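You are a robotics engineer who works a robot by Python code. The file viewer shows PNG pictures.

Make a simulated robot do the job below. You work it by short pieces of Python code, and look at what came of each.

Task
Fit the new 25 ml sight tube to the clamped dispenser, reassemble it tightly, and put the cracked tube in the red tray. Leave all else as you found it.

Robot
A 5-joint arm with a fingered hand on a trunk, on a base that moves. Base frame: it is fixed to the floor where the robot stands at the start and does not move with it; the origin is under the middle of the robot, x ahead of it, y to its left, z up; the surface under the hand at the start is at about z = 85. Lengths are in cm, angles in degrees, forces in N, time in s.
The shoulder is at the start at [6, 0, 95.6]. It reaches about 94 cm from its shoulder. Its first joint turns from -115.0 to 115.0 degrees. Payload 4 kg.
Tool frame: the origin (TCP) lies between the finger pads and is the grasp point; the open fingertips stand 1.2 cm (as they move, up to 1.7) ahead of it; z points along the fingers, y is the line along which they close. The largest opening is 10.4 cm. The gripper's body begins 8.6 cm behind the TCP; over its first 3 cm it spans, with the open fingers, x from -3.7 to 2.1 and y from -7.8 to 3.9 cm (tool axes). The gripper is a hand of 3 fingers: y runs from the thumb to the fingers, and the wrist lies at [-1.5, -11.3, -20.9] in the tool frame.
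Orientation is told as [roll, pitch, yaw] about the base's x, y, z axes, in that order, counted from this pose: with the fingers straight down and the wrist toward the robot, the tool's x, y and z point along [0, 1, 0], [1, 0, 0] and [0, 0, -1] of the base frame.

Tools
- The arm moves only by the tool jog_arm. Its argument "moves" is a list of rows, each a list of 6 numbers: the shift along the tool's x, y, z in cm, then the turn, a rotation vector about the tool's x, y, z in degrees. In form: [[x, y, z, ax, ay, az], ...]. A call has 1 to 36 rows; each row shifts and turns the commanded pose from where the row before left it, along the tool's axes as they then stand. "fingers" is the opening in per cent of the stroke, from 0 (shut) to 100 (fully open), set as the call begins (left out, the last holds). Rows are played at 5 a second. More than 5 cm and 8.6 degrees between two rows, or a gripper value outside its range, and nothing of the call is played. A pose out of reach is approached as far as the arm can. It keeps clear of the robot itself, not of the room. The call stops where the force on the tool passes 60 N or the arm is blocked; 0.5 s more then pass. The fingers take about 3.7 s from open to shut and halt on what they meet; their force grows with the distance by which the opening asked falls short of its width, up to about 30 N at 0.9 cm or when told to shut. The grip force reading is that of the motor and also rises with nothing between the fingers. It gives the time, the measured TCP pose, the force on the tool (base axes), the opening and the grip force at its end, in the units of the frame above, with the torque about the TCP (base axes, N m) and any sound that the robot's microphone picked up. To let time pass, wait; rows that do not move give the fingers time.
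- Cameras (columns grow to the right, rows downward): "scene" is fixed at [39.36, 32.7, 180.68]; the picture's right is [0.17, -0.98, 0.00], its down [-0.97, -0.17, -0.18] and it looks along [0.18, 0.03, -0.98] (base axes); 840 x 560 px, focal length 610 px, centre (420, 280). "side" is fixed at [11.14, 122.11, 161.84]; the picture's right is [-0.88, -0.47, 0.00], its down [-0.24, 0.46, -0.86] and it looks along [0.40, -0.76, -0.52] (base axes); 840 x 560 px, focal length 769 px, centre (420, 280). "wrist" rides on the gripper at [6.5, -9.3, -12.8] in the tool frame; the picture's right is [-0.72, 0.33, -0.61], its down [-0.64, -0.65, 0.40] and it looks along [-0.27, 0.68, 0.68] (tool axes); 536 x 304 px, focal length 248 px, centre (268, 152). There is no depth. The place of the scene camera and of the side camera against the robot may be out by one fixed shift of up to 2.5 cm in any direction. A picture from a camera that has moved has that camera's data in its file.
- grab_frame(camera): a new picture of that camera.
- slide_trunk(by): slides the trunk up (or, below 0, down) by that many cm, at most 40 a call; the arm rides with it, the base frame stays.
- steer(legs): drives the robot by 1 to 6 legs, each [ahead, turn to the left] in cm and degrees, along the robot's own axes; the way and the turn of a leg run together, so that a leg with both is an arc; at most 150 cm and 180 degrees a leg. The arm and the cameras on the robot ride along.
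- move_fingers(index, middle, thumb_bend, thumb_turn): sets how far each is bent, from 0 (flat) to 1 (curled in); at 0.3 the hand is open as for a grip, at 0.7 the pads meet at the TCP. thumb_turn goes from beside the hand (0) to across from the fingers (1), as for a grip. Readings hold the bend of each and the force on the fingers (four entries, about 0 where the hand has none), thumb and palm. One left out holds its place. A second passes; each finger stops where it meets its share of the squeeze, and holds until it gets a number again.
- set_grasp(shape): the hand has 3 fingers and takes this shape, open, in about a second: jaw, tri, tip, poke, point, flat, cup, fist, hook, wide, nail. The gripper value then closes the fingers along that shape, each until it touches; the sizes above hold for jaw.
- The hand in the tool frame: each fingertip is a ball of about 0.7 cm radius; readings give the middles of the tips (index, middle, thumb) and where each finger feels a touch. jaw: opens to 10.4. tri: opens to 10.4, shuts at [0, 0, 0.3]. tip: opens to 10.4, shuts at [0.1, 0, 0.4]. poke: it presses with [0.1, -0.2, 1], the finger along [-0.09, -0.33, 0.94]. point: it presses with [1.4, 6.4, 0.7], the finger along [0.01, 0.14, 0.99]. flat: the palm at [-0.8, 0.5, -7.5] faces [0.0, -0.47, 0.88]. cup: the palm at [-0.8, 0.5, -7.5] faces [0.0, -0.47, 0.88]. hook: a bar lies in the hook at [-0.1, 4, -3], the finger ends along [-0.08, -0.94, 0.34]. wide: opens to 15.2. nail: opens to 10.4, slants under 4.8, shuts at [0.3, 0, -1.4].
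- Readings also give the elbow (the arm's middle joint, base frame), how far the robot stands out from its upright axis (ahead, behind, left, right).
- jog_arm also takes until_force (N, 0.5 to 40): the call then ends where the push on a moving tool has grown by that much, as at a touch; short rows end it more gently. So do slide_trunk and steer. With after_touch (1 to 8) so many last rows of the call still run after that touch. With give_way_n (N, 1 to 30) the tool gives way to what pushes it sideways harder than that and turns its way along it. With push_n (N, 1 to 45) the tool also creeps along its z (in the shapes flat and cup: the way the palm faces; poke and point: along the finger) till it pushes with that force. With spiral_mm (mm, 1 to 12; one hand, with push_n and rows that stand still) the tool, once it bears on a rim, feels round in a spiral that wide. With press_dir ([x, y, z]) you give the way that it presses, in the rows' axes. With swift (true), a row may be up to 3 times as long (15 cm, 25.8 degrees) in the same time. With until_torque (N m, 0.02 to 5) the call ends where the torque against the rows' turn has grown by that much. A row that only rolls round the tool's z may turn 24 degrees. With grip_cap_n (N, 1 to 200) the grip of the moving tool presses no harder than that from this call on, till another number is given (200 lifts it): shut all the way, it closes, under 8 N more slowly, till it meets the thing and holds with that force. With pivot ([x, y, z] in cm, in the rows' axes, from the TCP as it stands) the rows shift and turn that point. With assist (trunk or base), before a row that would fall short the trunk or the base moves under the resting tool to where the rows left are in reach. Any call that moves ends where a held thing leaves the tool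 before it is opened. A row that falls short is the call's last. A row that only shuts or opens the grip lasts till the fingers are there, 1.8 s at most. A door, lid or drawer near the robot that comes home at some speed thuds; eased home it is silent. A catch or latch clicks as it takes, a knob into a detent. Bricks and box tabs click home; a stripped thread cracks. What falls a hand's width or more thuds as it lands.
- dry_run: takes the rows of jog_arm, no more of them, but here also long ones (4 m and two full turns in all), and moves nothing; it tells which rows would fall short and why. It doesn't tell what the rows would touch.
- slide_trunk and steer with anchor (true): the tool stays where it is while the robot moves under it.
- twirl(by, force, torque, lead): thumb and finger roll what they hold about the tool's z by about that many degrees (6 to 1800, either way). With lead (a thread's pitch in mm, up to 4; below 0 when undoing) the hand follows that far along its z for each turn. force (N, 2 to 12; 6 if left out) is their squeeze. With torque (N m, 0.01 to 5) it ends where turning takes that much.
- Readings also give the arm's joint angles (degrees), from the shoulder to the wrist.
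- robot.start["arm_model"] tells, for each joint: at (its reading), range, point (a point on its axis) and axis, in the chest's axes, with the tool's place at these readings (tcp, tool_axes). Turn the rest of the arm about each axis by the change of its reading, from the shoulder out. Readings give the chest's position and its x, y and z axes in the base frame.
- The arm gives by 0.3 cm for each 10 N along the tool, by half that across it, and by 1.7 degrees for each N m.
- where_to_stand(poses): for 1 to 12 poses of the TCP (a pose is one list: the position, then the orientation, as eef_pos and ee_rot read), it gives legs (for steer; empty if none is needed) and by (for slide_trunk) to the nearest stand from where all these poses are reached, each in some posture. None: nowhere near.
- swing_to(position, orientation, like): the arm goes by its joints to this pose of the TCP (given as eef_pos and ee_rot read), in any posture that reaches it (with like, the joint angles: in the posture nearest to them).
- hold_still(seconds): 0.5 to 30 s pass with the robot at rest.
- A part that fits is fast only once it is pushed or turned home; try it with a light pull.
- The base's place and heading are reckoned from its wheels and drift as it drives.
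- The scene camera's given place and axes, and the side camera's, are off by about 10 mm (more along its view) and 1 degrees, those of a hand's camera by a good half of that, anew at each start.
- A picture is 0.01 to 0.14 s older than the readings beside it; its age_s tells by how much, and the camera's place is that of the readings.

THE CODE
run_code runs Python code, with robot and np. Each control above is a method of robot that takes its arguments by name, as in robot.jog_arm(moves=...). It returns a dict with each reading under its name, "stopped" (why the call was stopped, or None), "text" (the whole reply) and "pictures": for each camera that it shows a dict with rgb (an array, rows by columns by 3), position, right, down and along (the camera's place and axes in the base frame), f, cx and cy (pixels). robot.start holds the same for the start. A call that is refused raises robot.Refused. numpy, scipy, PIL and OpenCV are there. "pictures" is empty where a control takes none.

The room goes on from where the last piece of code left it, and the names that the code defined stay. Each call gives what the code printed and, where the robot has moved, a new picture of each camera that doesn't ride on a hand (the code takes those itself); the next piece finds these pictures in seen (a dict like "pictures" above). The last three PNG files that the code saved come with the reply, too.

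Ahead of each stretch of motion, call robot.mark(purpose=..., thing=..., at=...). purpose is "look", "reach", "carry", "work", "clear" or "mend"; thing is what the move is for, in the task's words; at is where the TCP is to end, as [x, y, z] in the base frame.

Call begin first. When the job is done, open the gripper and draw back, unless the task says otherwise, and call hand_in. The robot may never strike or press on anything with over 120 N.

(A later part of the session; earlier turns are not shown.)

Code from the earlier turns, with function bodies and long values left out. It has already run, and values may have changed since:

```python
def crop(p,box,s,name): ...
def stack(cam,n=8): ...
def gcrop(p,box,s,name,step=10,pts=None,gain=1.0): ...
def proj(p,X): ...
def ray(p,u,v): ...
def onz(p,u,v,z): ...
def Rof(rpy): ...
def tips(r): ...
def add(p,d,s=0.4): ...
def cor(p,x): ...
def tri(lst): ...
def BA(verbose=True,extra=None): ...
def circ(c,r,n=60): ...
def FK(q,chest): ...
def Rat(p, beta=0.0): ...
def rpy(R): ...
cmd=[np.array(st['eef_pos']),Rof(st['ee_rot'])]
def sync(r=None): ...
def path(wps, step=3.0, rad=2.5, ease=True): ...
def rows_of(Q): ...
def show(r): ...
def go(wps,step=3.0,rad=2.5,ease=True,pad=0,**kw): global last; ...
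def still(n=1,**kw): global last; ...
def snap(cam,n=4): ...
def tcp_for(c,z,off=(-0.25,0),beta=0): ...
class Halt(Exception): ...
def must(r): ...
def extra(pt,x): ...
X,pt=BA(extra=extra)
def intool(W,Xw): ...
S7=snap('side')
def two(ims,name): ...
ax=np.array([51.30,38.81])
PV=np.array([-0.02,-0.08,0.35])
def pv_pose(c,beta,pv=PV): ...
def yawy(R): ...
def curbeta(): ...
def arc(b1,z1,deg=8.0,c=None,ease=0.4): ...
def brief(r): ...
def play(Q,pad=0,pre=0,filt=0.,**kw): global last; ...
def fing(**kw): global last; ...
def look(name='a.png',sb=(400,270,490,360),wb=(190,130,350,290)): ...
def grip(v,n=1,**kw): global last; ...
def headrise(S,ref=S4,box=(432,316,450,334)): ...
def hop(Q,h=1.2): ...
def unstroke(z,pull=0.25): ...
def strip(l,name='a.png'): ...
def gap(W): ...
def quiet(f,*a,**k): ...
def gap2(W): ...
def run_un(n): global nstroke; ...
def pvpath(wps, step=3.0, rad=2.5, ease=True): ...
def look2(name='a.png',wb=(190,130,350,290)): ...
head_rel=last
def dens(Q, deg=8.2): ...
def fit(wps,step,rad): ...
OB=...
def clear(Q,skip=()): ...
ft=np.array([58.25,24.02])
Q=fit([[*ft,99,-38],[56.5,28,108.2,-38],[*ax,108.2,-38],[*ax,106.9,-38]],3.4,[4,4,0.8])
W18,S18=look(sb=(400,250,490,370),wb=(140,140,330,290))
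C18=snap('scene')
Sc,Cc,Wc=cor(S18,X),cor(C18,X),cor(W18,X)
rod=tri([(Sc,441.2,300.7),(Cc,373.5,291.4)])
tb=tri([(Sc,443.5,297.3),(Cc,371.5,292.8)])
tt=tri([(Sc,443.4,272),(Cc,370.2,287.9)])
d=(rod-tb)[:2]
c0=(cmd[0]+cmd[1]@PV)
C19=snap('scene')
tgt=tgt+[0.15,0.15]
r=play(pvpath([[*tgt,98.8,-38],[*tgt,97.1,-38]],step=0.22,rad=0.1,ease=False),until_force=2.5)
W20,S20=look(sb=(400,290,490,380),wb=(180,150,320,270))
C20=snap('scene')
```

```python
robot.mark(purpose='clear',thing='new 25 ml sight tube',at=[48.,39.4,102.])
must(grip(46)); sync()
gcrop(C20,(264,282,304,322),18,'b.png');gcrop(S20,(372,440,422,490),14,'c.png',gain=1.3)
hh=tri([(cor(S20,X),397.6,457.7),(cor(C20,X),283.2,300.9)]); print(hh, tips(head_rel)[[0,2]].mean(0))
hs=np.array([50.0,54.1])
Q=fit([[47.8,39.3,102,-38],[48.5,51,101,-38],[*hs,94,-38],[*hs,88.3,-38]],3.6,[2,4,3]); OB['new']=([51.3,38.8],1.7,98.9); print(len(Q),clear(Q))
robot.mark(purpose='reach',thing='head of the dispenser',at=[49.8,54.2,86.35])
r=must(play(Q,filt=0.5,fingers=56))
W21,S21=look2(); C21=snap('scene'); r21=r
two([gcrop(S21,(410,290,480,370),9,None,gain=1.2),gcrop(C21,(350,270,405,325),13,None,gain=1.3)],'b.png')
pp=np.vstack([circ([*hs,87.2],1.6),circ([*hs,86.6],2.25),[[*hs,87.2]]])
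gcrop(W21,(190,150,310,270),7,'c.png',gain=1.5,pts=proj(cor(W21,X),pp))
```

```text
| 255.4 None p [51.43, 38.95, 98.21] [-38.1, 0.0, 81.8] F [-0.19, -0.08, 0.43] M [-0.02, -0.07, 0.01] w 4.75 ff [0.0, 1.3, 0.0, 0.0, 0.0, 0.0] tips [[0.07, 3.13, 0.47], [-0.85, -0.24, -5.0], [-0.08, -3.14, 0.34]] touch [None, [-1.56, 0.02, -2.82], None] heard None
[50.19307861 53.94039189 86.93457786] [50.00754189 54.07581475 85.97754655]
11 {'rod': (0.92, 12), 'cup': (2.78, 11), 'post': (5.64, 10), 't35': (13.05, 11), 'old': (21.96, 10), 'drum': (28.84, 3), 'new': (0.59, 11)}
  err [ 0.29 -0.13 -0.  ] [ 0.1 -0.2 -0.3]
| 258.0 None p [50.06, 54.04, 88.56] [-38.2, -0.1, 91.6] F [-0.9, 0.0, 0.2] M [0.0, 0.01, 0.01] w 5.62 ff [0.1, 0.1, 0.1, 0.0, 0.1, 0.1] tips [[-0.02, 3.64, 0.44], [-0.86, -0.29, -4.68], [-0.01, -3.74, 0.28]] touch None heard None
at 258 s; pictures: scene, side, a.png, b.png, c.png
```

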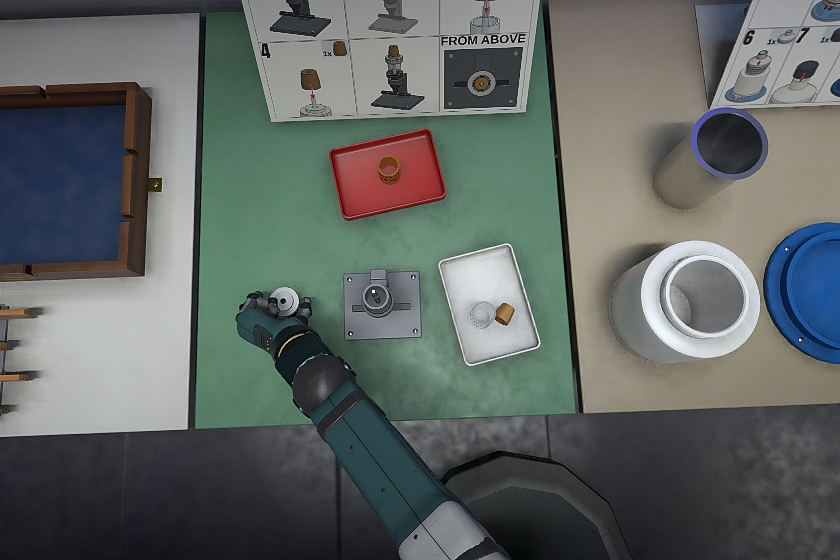

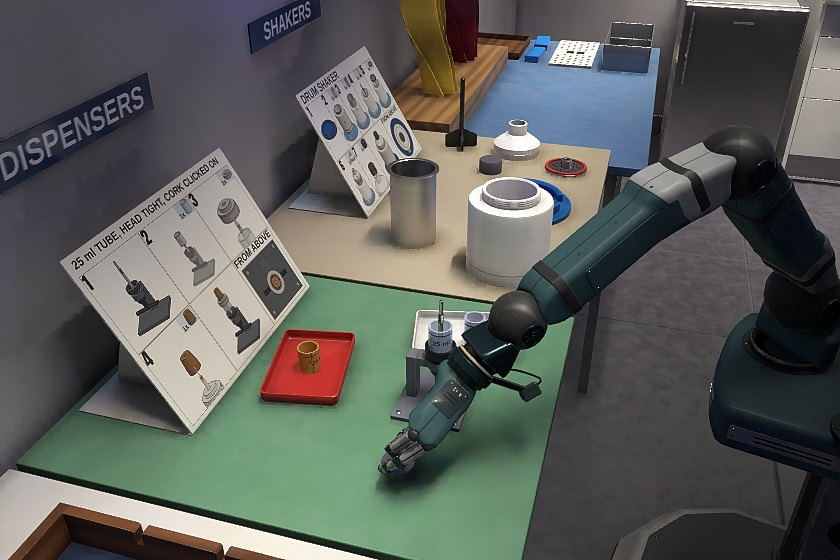

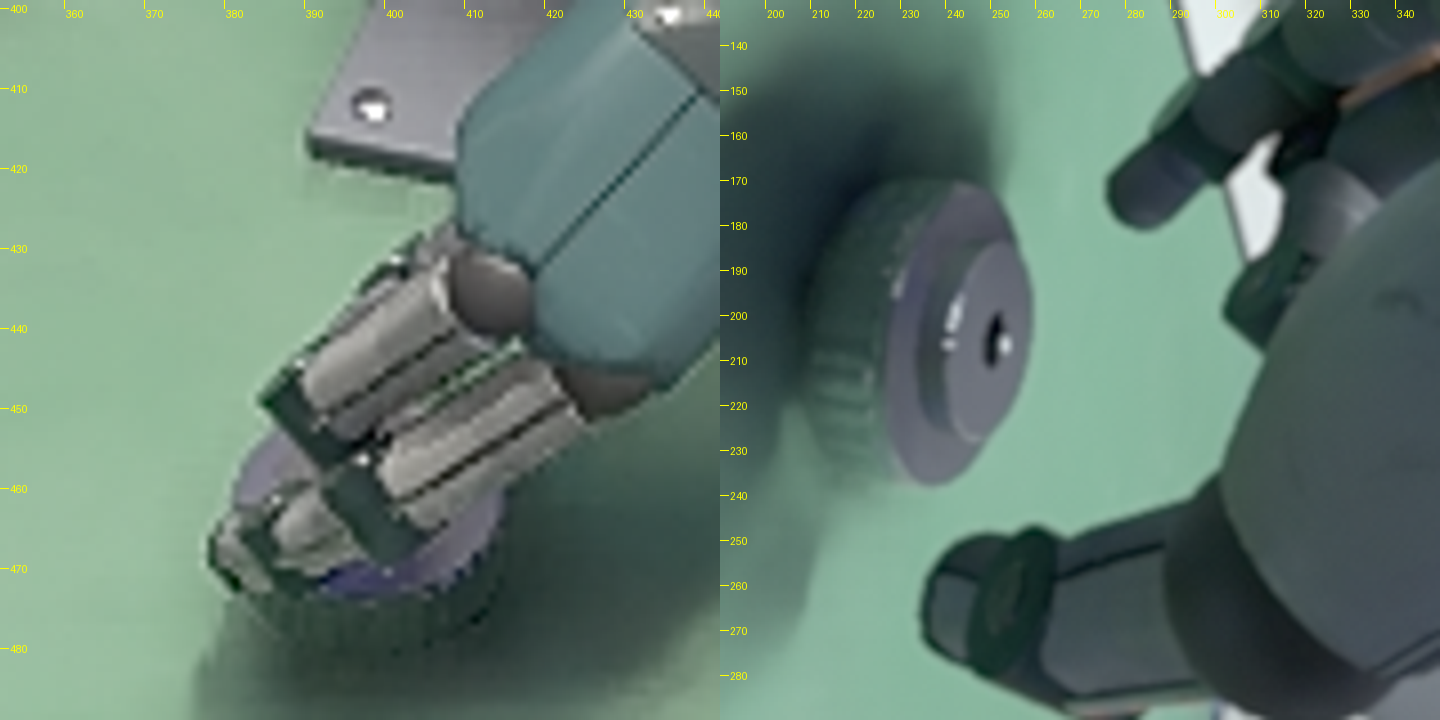

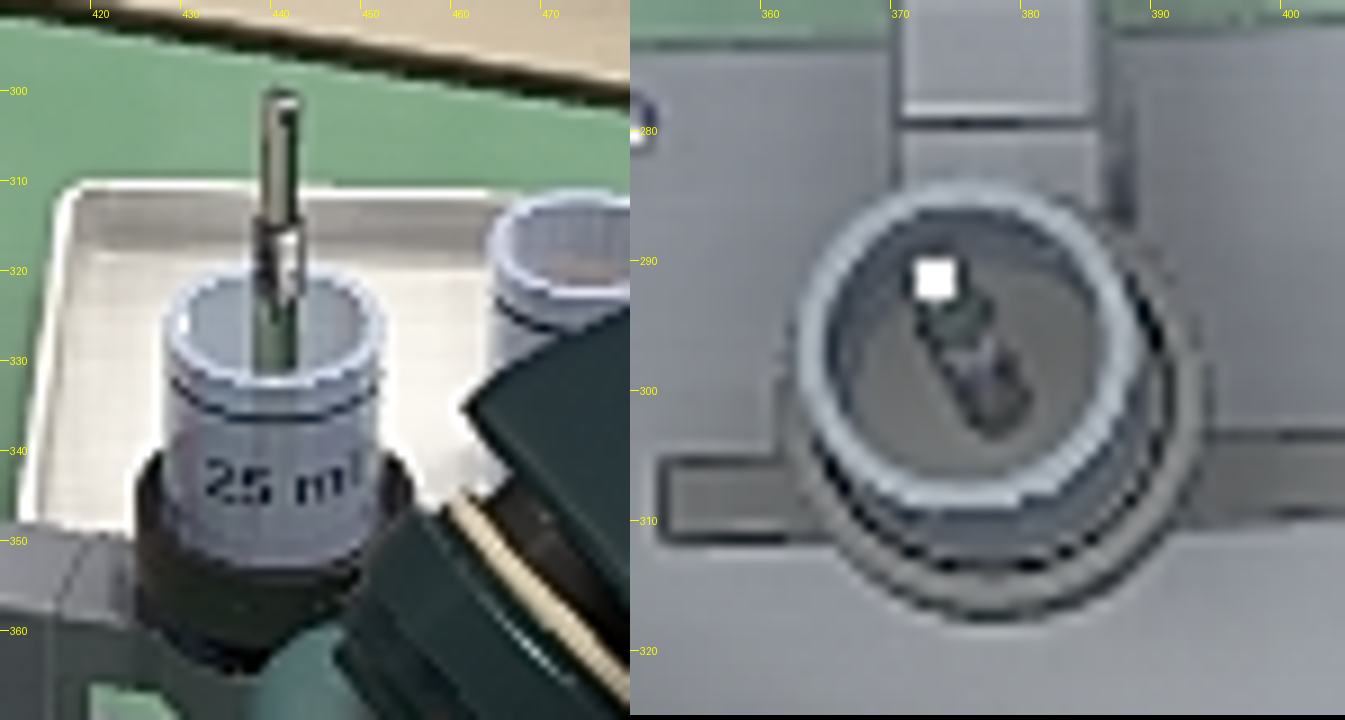

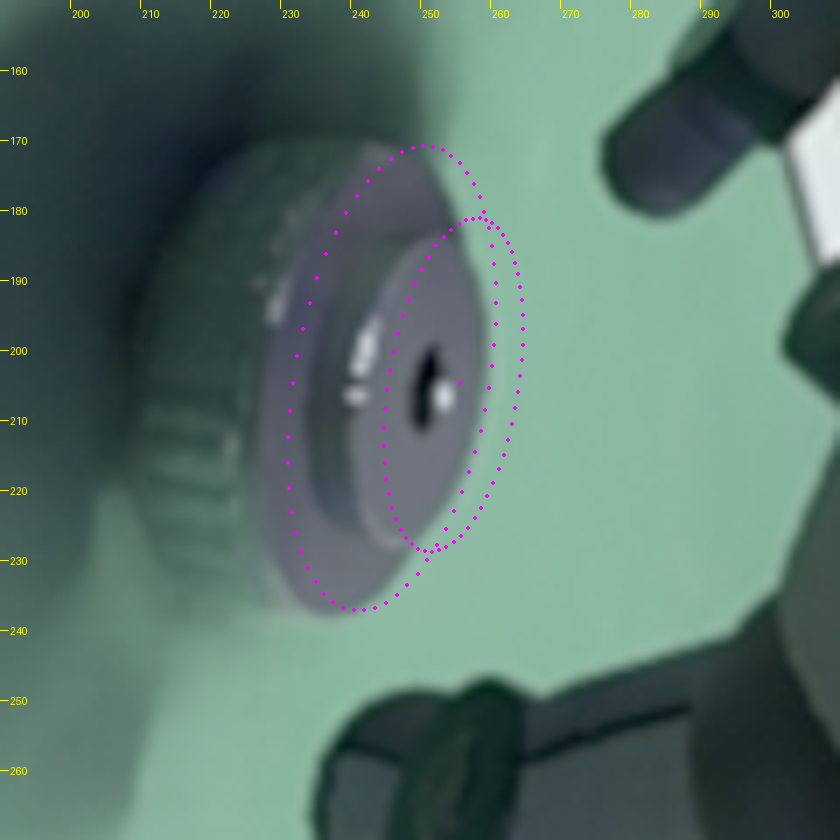

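```python
hs=np.array([50.08,54.0])
r=play(pvpath([[*hs,85.88,-38]],step=0.8),filt=0.4,fingers=52,until_force=4)
r=must(grip(0,grip_cap_n=8)); print(tips(r).round(2))
Wg,Sg=look2('b.png')
if not(3.5<r['width']<4.6): raise Halt('grip')
robot.mark(purpose='carry',thing='head of the dispenser: onto the rod',at=[float(v) for v in pv_pose([*ax,100.3],-38)[0]])
Q=fit([[*hs,97,-38],[50.3,50,105.8,-38],[*ax,105.8,-38],[*ax,104.7,-38]],3.4,[4,4,0.8]); print(len(Q),clear(Q))
r=must(play(Q,filt=0.4,pad=1))
W22,S22=look(sb=(410,270,480,340),wb=(190,160,310,260)); C22=snap('scene'); r22=r
gcrop(C22,(345,262,405,322),14,'c.png')
```

```text
err [ 0.06  0.02 -0.01] [ 0.1  0.  -0.2]
| 259.4 None p [49.91, 54.09, 86.13] [-38.0, -0.1, 91.6] F [-0.3, 0.3, 1.0] M [-0.03, 0.0, -0.04] w 5.38 ff [0.0, 0.0, 0.0, 0.1, 0.7, 0.1] tips [[-0.02, 3.41, 0.39], [-0.86, -0.29, -4.68], [0.06, -3.52, 0.27]] touch [None, None, [0.35, -3.96, 1.26]] heard None
| 260.9 None p [49.92, 54.09, 86.12] [-38.0, -0.1, 91.6] F [-0.17, 0.13, 0.72] M [-0.01, 0.03, 0.03] w 4.03 ff [7.5, 0.0, 0.0, 0.0, 7.6, 0.1] tips [[-0.03, 2.63, 0.35], [-0.86, -0.37, -5.24], [0.01, -2.93, 0.33]] touch [[0.11, 2.21, 0.43], None, [-0.19, -2.39, 0.4]] heard None
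[[50.09 56.73 85.87]
 [47.38 53.64 90.78]
 [50.2  51.17 85.85]]
13 {'rod': (1.74, 11), 'cup': (6.93, 3), 'post': (9.84, 7), 't35': (16.92, 11), 'old': (22.42, 11), 'drum': (30.65, 3), 'new': (5.15, 11)}
  err [0.17 0.18 0.02] [-0.1  0.   0. ]
| 264.1 None p [51.25, 39.1, 104.98] [-38.0, 0.1, 81.9] F [1.6, -0.8, -2.0] M [0.02, 0.03, -0.04] w 4.0 ff [7.4, 0.0, 0.1, 0.0, 7.3, 0.0] tips [[-0.03, 2.63, 0.35], [-0.87, -0.18, -5.86], [0.01, -2.93, 0.33]] touch [[-0.01, 2.14, 0.4], None, [-0.07, -2.33, 0.33]] heard None
at 264 s; pictures: scene, side, b.png, a.png, c.png
```

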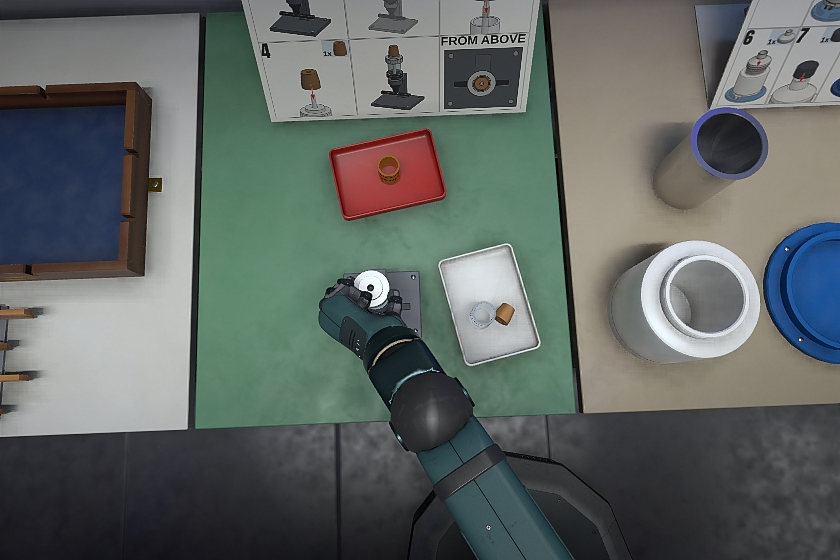

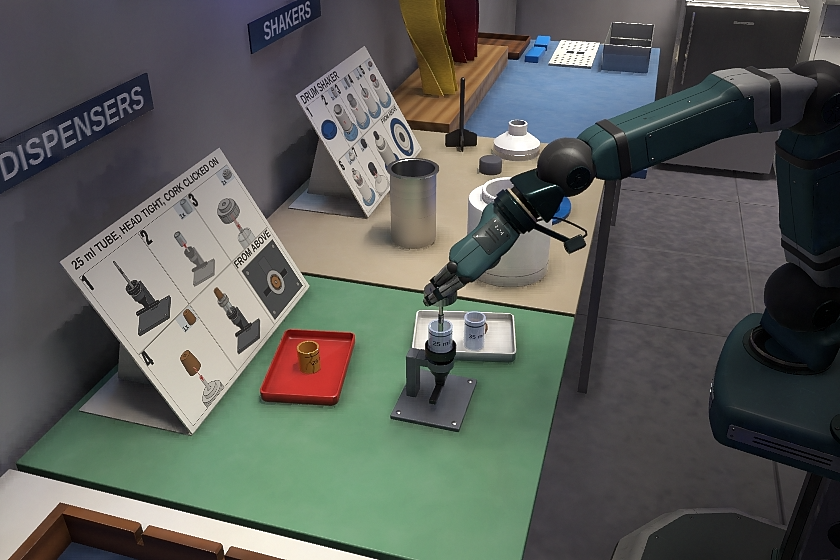

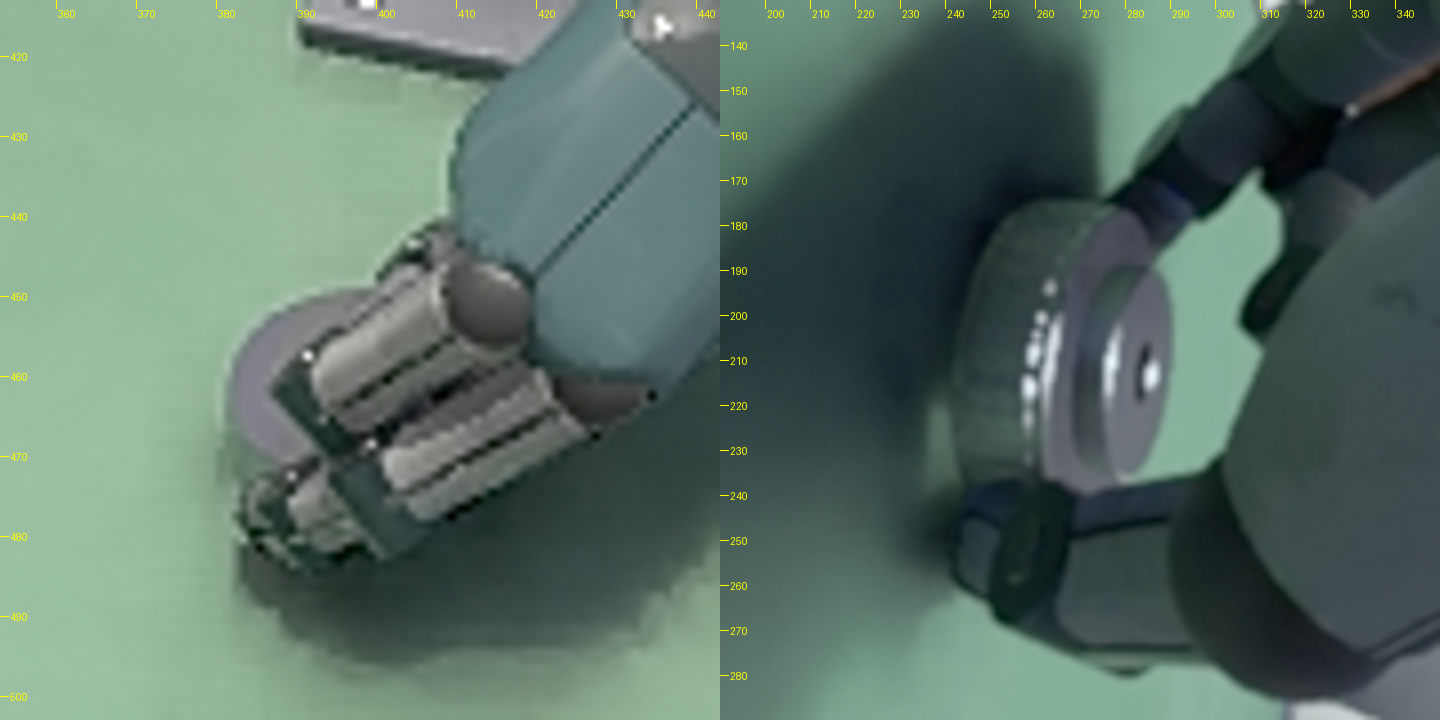

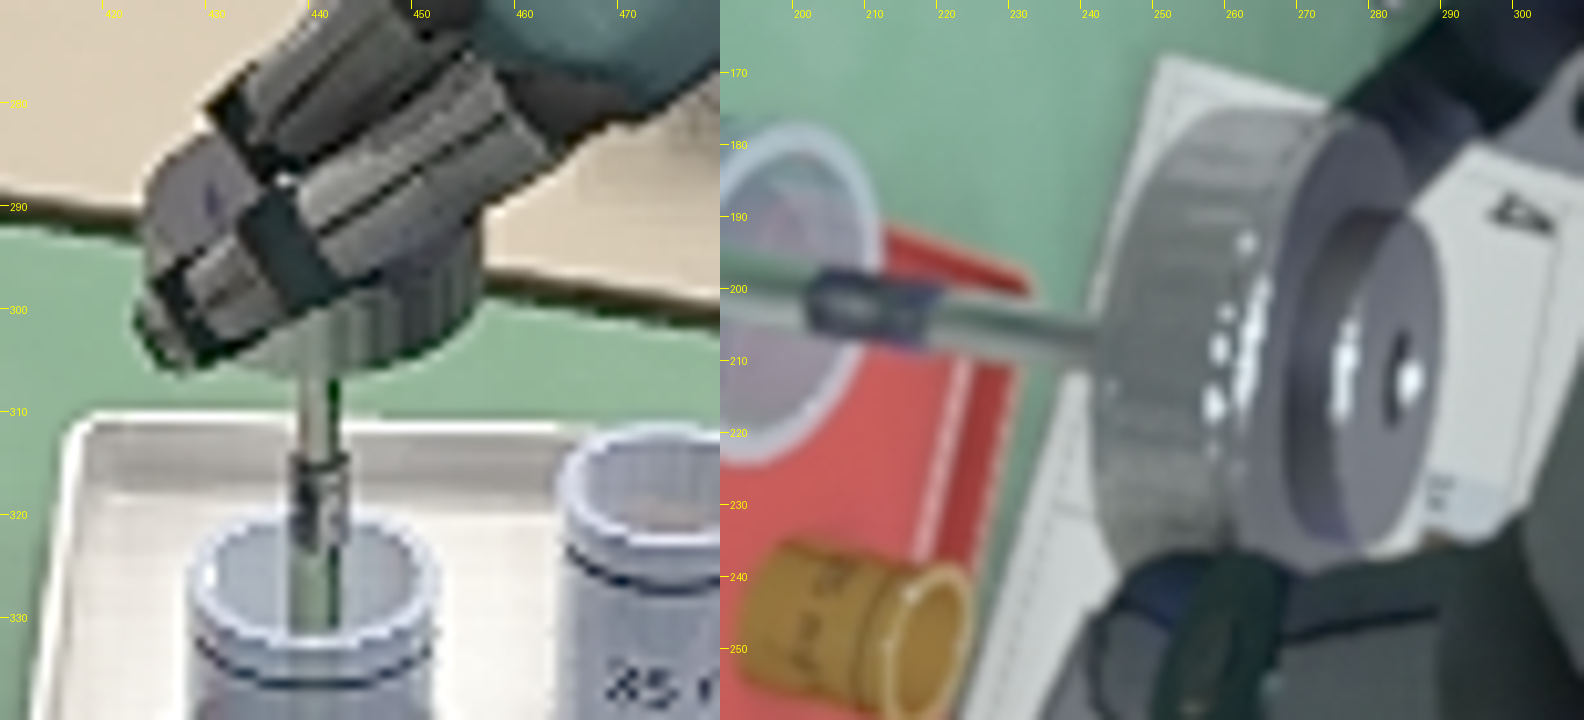

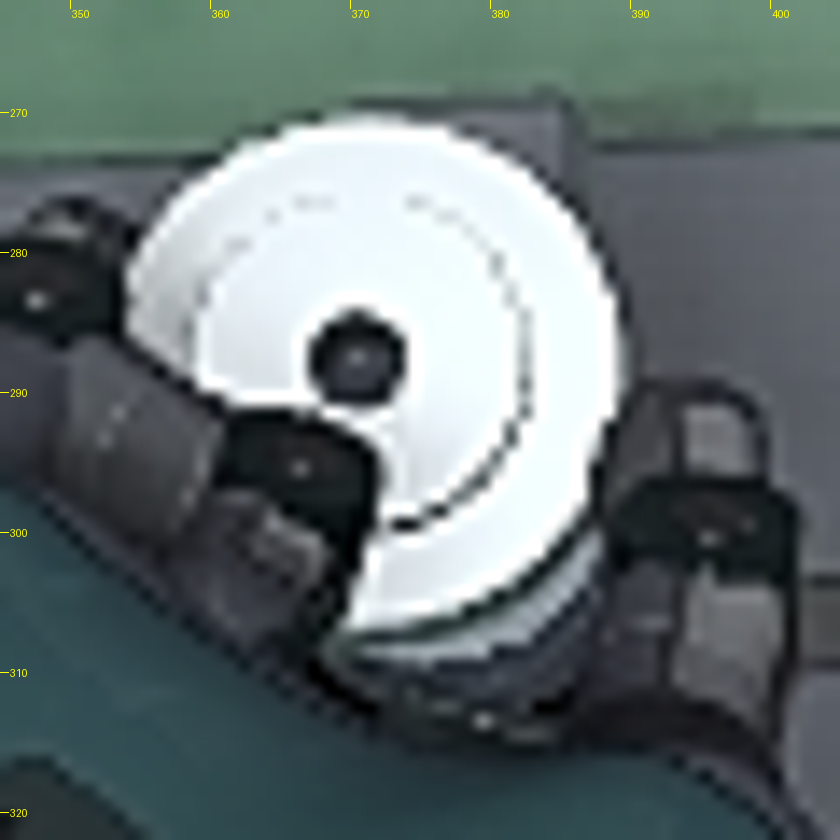

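```python
Sc,Cc,Wc=cor(S22,X),cor(C22,X),cor(W22,X)
h1=tri([(Cc,370.5,287.6),(Wc,284.5,212.3)]); print('hole top',h1,'scene only',onz(Cc,370.5,287.6,105.75),'rod',rod)
print('rod in wrist',proj(Wc,[[*rod[:2],z] for z in(100.6,102.4,103.2,105.75)]).round(1))
print('rod in side',proj(Sc,[[*rod[:2],z] for z in(103.2,104.5,105.75)]).round(1),'scene',proj(Cc,[*rod[:2],105.75]))
print(cmd[0]+cmd[1]@PV)
pp=np.vstack([circ([*rod[:2],105.75],1.5),circ([*rod[:2],105.15],2.25),circ([*rod[:2],103.72],2.25),[[*rod[:2],z] for z in np.arange(98,106,0.25)]])
two([gcrop(S22,(410,270,480,340),10,None,gain=1.4,pts=proj(Sc,pp)),gcrop(W22,(190,160,310,260),7,None,gain=1.4,pts=proj(Wc,pp))],'a.png')
```

```text
hole top [ 51.39360528  39.091943   105.59876225] scene only [ 51.38067753  39.05210685 105.75      ] rod [ 51.33705384  38.84424399 103.20903698]
rod in wrist [[217.8 204.3]
 [239.7 208.1]
 [250.1 209.9]
 [285.5 216.1]]
rod in side [[441.  300.7]
 [441.  292.8]
 [441.1 285.2]] scene [372.11577089 288.19990409]
[ 51.36703915  38.88110425 104.70665971]
at 264 s; pictures: a.png
```

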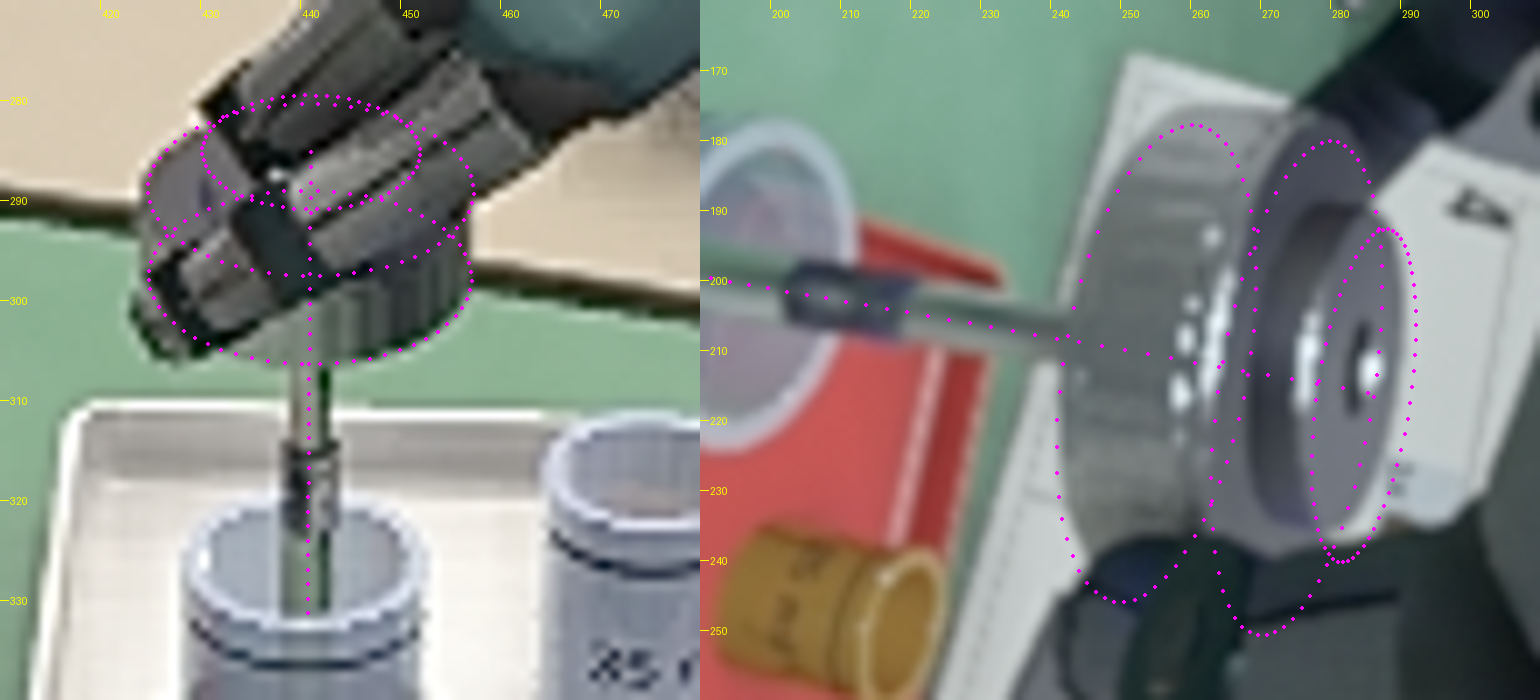

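```python
c0=cmd[0]+cmd[1]@PV; tgt=c0[:2]+[-0.03,-0.21]
r=play(pvpath([[*tgt,104.45,-38],[*tgt,99.8,-38]],step=0.3,rad=0.05,ease=False),until_force=3.5); print(tips(r).round(2))
W23,S23=look(sb=(410,285,480,355),wb=(190,160,310,260)); C23=snap('scene'); r23=r
gcrop(C23,(345,262,405,322),14,'c.png')
```

```text
| 267.1 stopped in row 13: the force on the tool changed by as much as was asked; the commanded pose now lies on the row's line, as far along as the tool got p [51.07, 38.77, 101.89] [-38.1, 0.3, 81.8] F [0.4, 1.6, -2.3] M [0.03, -0.03, -0.02] w 3.84 ff [7.9, 0.1, 0.0, 0.1, 5.7, 0.0] tips [[0.05, 2.63, 0.34], [-0.97, -0.19, -5.84], [0.01, -2.84, 0.33]] touch [[0.08, 2.3, 0.37], None, [-0.12, -2.17, 0.45]] heard None
[[ 51.61  41.35 101.58]
 [ 48.24  39.01 107.09]
 [ 50.86  35.93 101.64]]
at 267 s; pictures: scene, side, a.png, c.png
```

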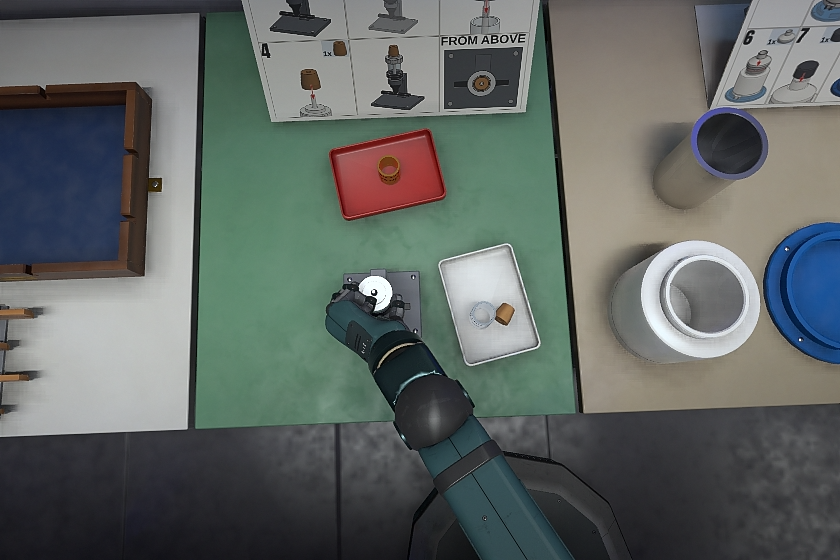

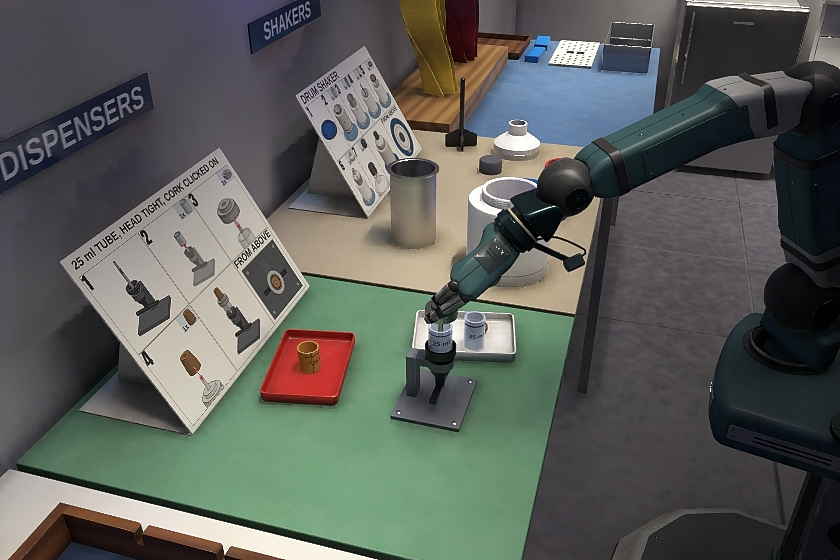

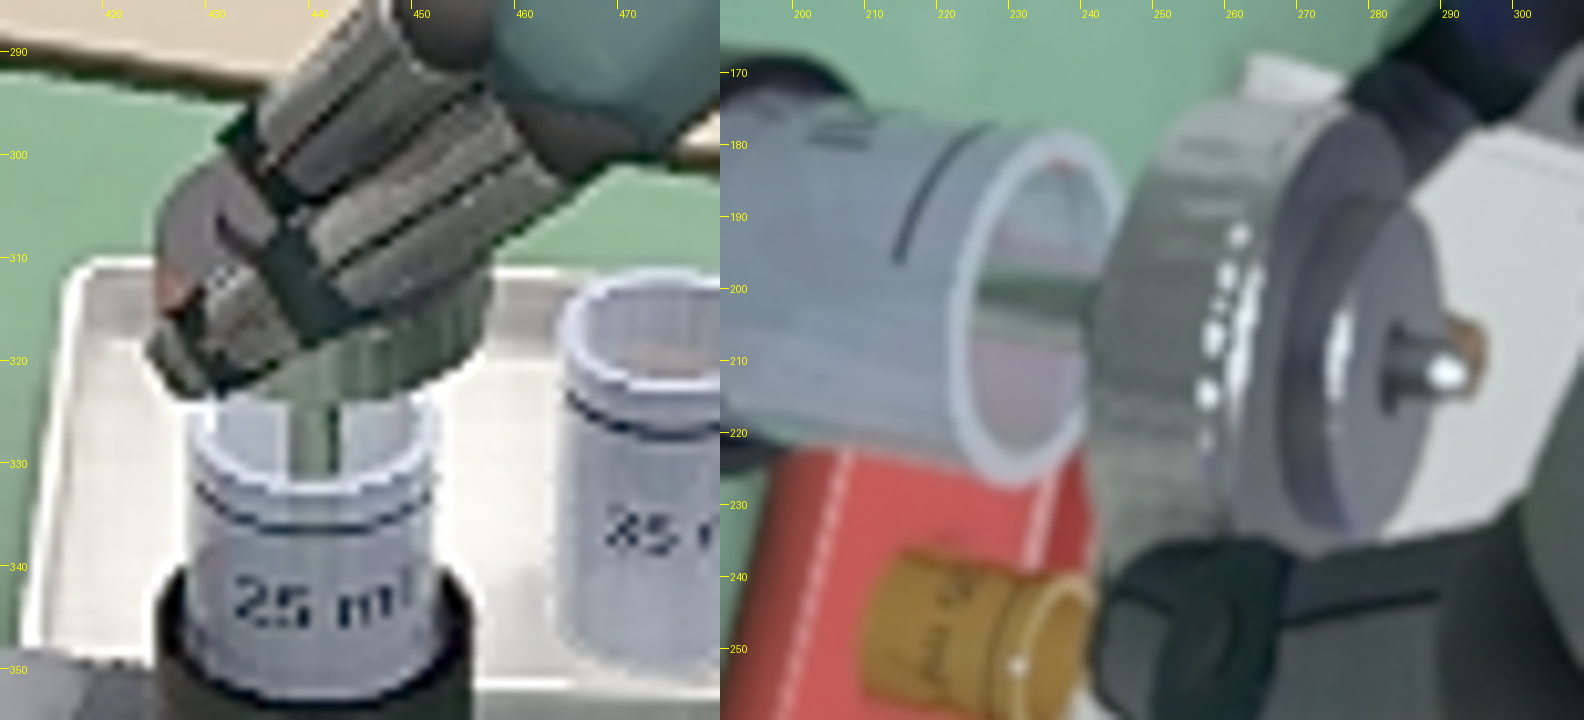

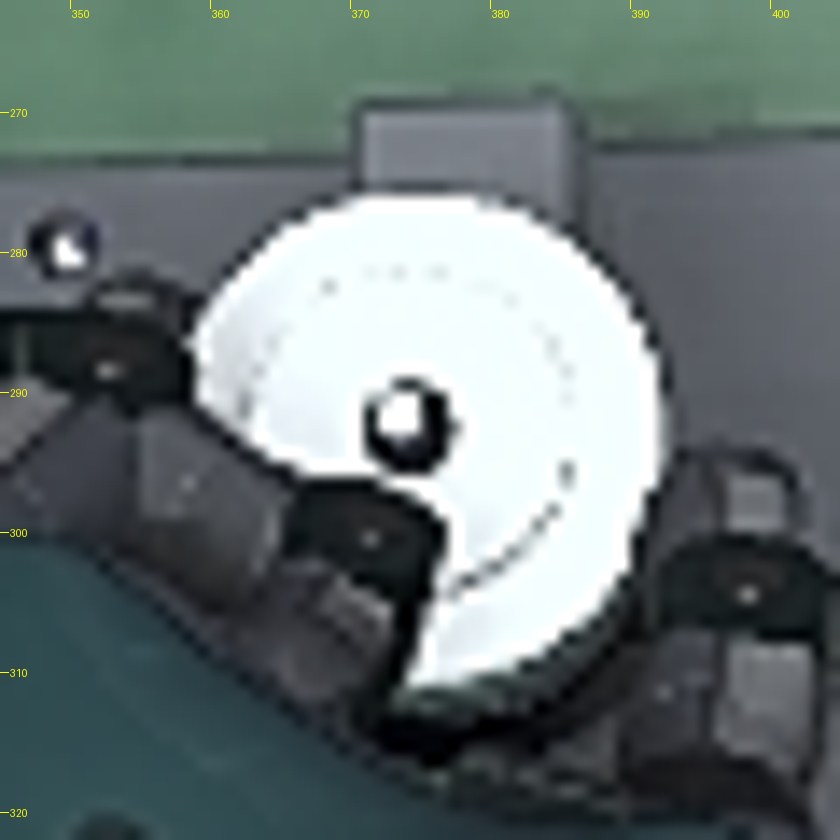

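```python
c0=cmd[0]+cmd[1]@PV; print(c0); tgt=c0[:2]+[0.04,0.11]
r=play(pvpath([[*tgt,c0[2]-0.1,-38],[*tgt,99.8,-38]],step=0.18,rad=0.05,ease=False),until_force=4); print(tips(r).round(2))
W23,S23=look(sb=(410,285,480,355),wb=(190,160,310,260)); r23=r
```

```text
[ 51.28772577  38.65640826 101.62733594]
| 269.8 stopped in row 11: the force on the tool changed by as much as was asked; the commanded pose now lies on the row's line, as far along as the tool got p [51.12, 38.98, 100.66] [-37.9, -0.2, 81.8] F [1.5, 1.0, 1.3] M [-0.03, -0.02, -0.05] w 4.01 ff [8.0, 0.0, 0.0, 0.0, 6.8, 0.1] tips [[0.05, 2.63, 0.34], [-0.97, -0.19, -5.84], [-0.04, -2.75, 0.35]] touch [[0.01, 2.2, 0.31], None, [-0.11, -2.26, 0.36]] heard None
[[ 51.66  41.56 100.37]
 [ 48.3   39.18 105.86]
 [ 50.97  36.22 100.4 ]]
at 270 s; pictures: scene, side, a.png
```

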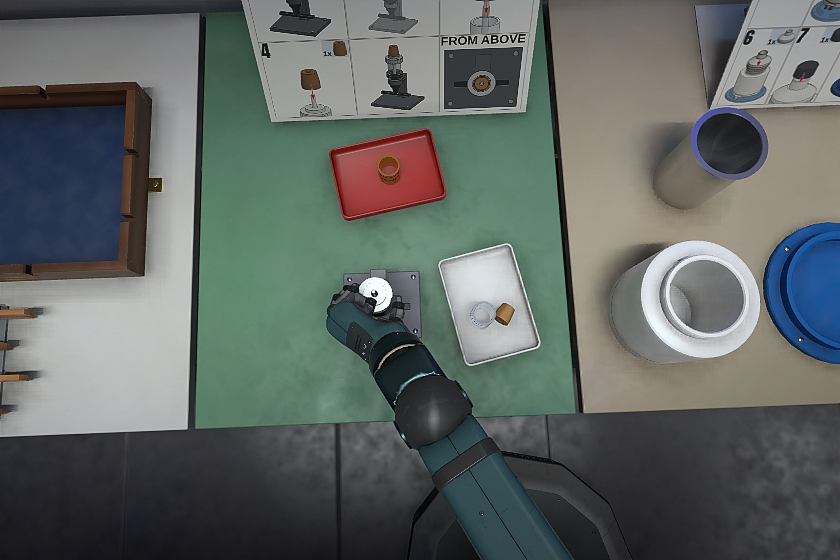

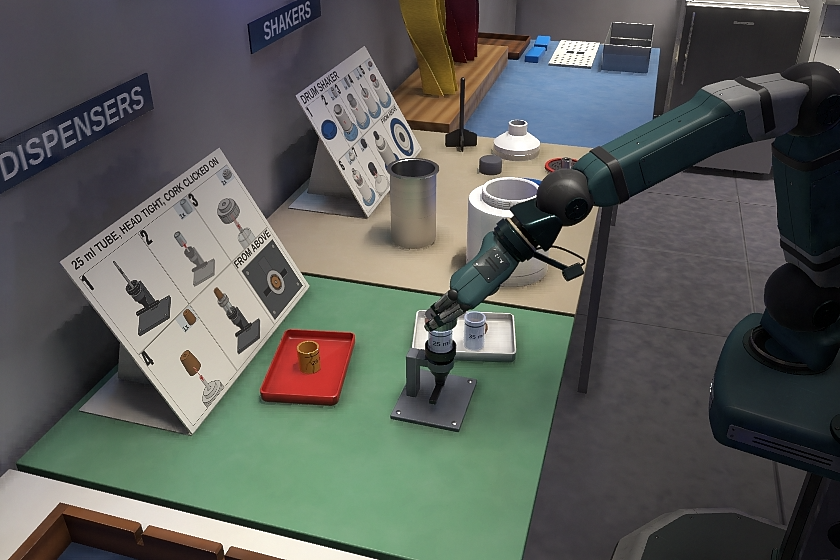

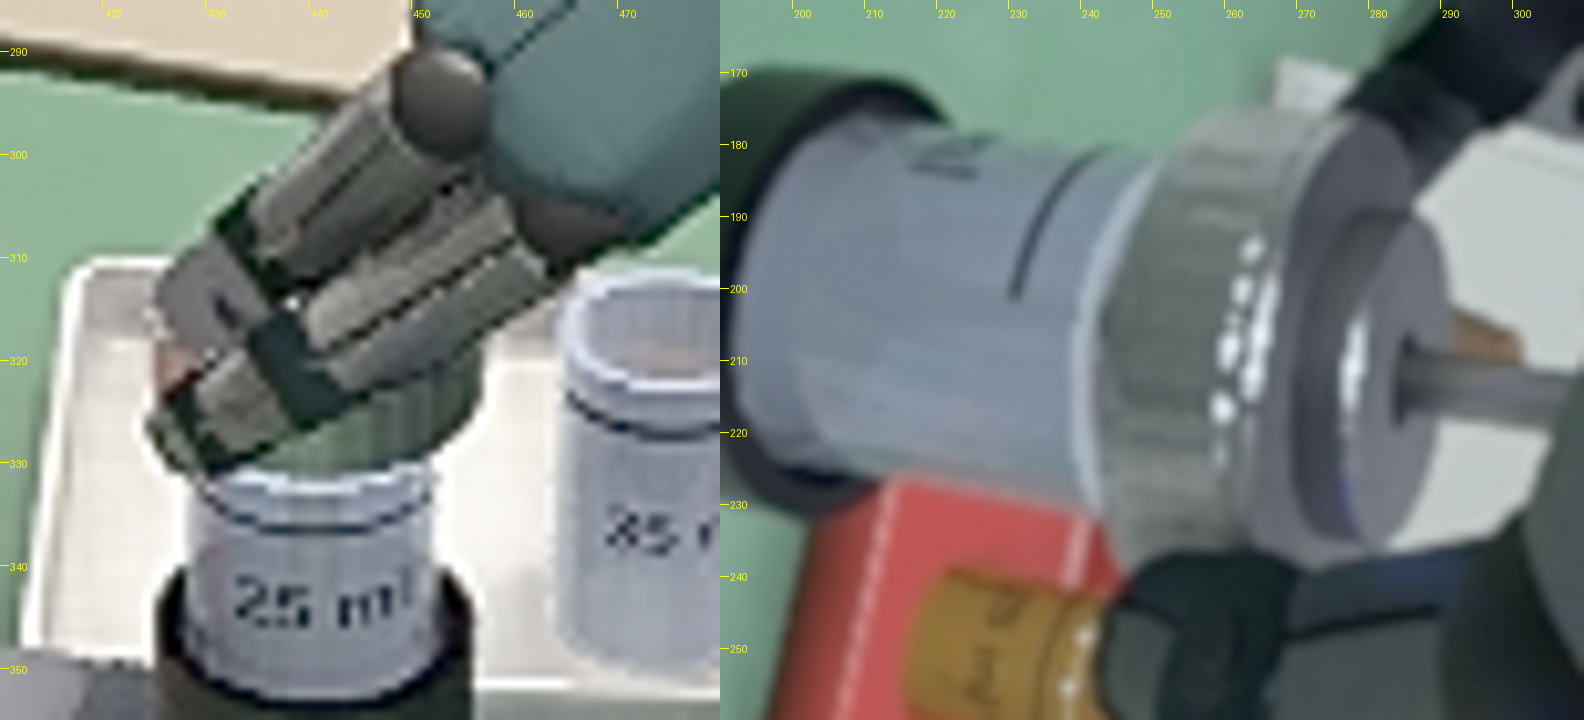

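```python
robot.mark(purpose='work',thing='head of the dispenser: screw it tight',at=[51.3,38.8,100.0])
r=play(arc(0,100.2,deg=6,ease=0.3),grip_cap_n=5,until_torque=0.18); print(tips(r).round(2))
W24,S24=look(sb=(410,285,480,355),wb=(200,160,320,260)); r24=r
two([gcrop(s,(415,295,465,345),14,None,gain=1.5) for s in(S7,S24)],'b.png')
```

```text
err [-0.04  0.01  0.04] [-0.1  0.1  0. ]
| 272.6 None p [51.31, 38.89, 100.59] [0.0, 0.1, 39.2] F [1.4, 0.3, 2.4] M [0.02, -0.02, 0.07] w 4.06 ff [5.8, 0.0, 0.0, 0.0, 4.4, 0.1] tips [[0.05, 2.63, 0.34], [-0.93, -0.15, -5.73], [0.01, -2.79, 0.35]] touch [[0.03, 2.23, 0.38], None, [-0.07, -2.27, 0.36]] heard None
[[ 53.32  40.59 100.25]
 [ 51.79  38.08 106.32]
 [ 49.14  37.13 100.24]]
at 273 s; pictures: scene, side, a.png, b.png
```

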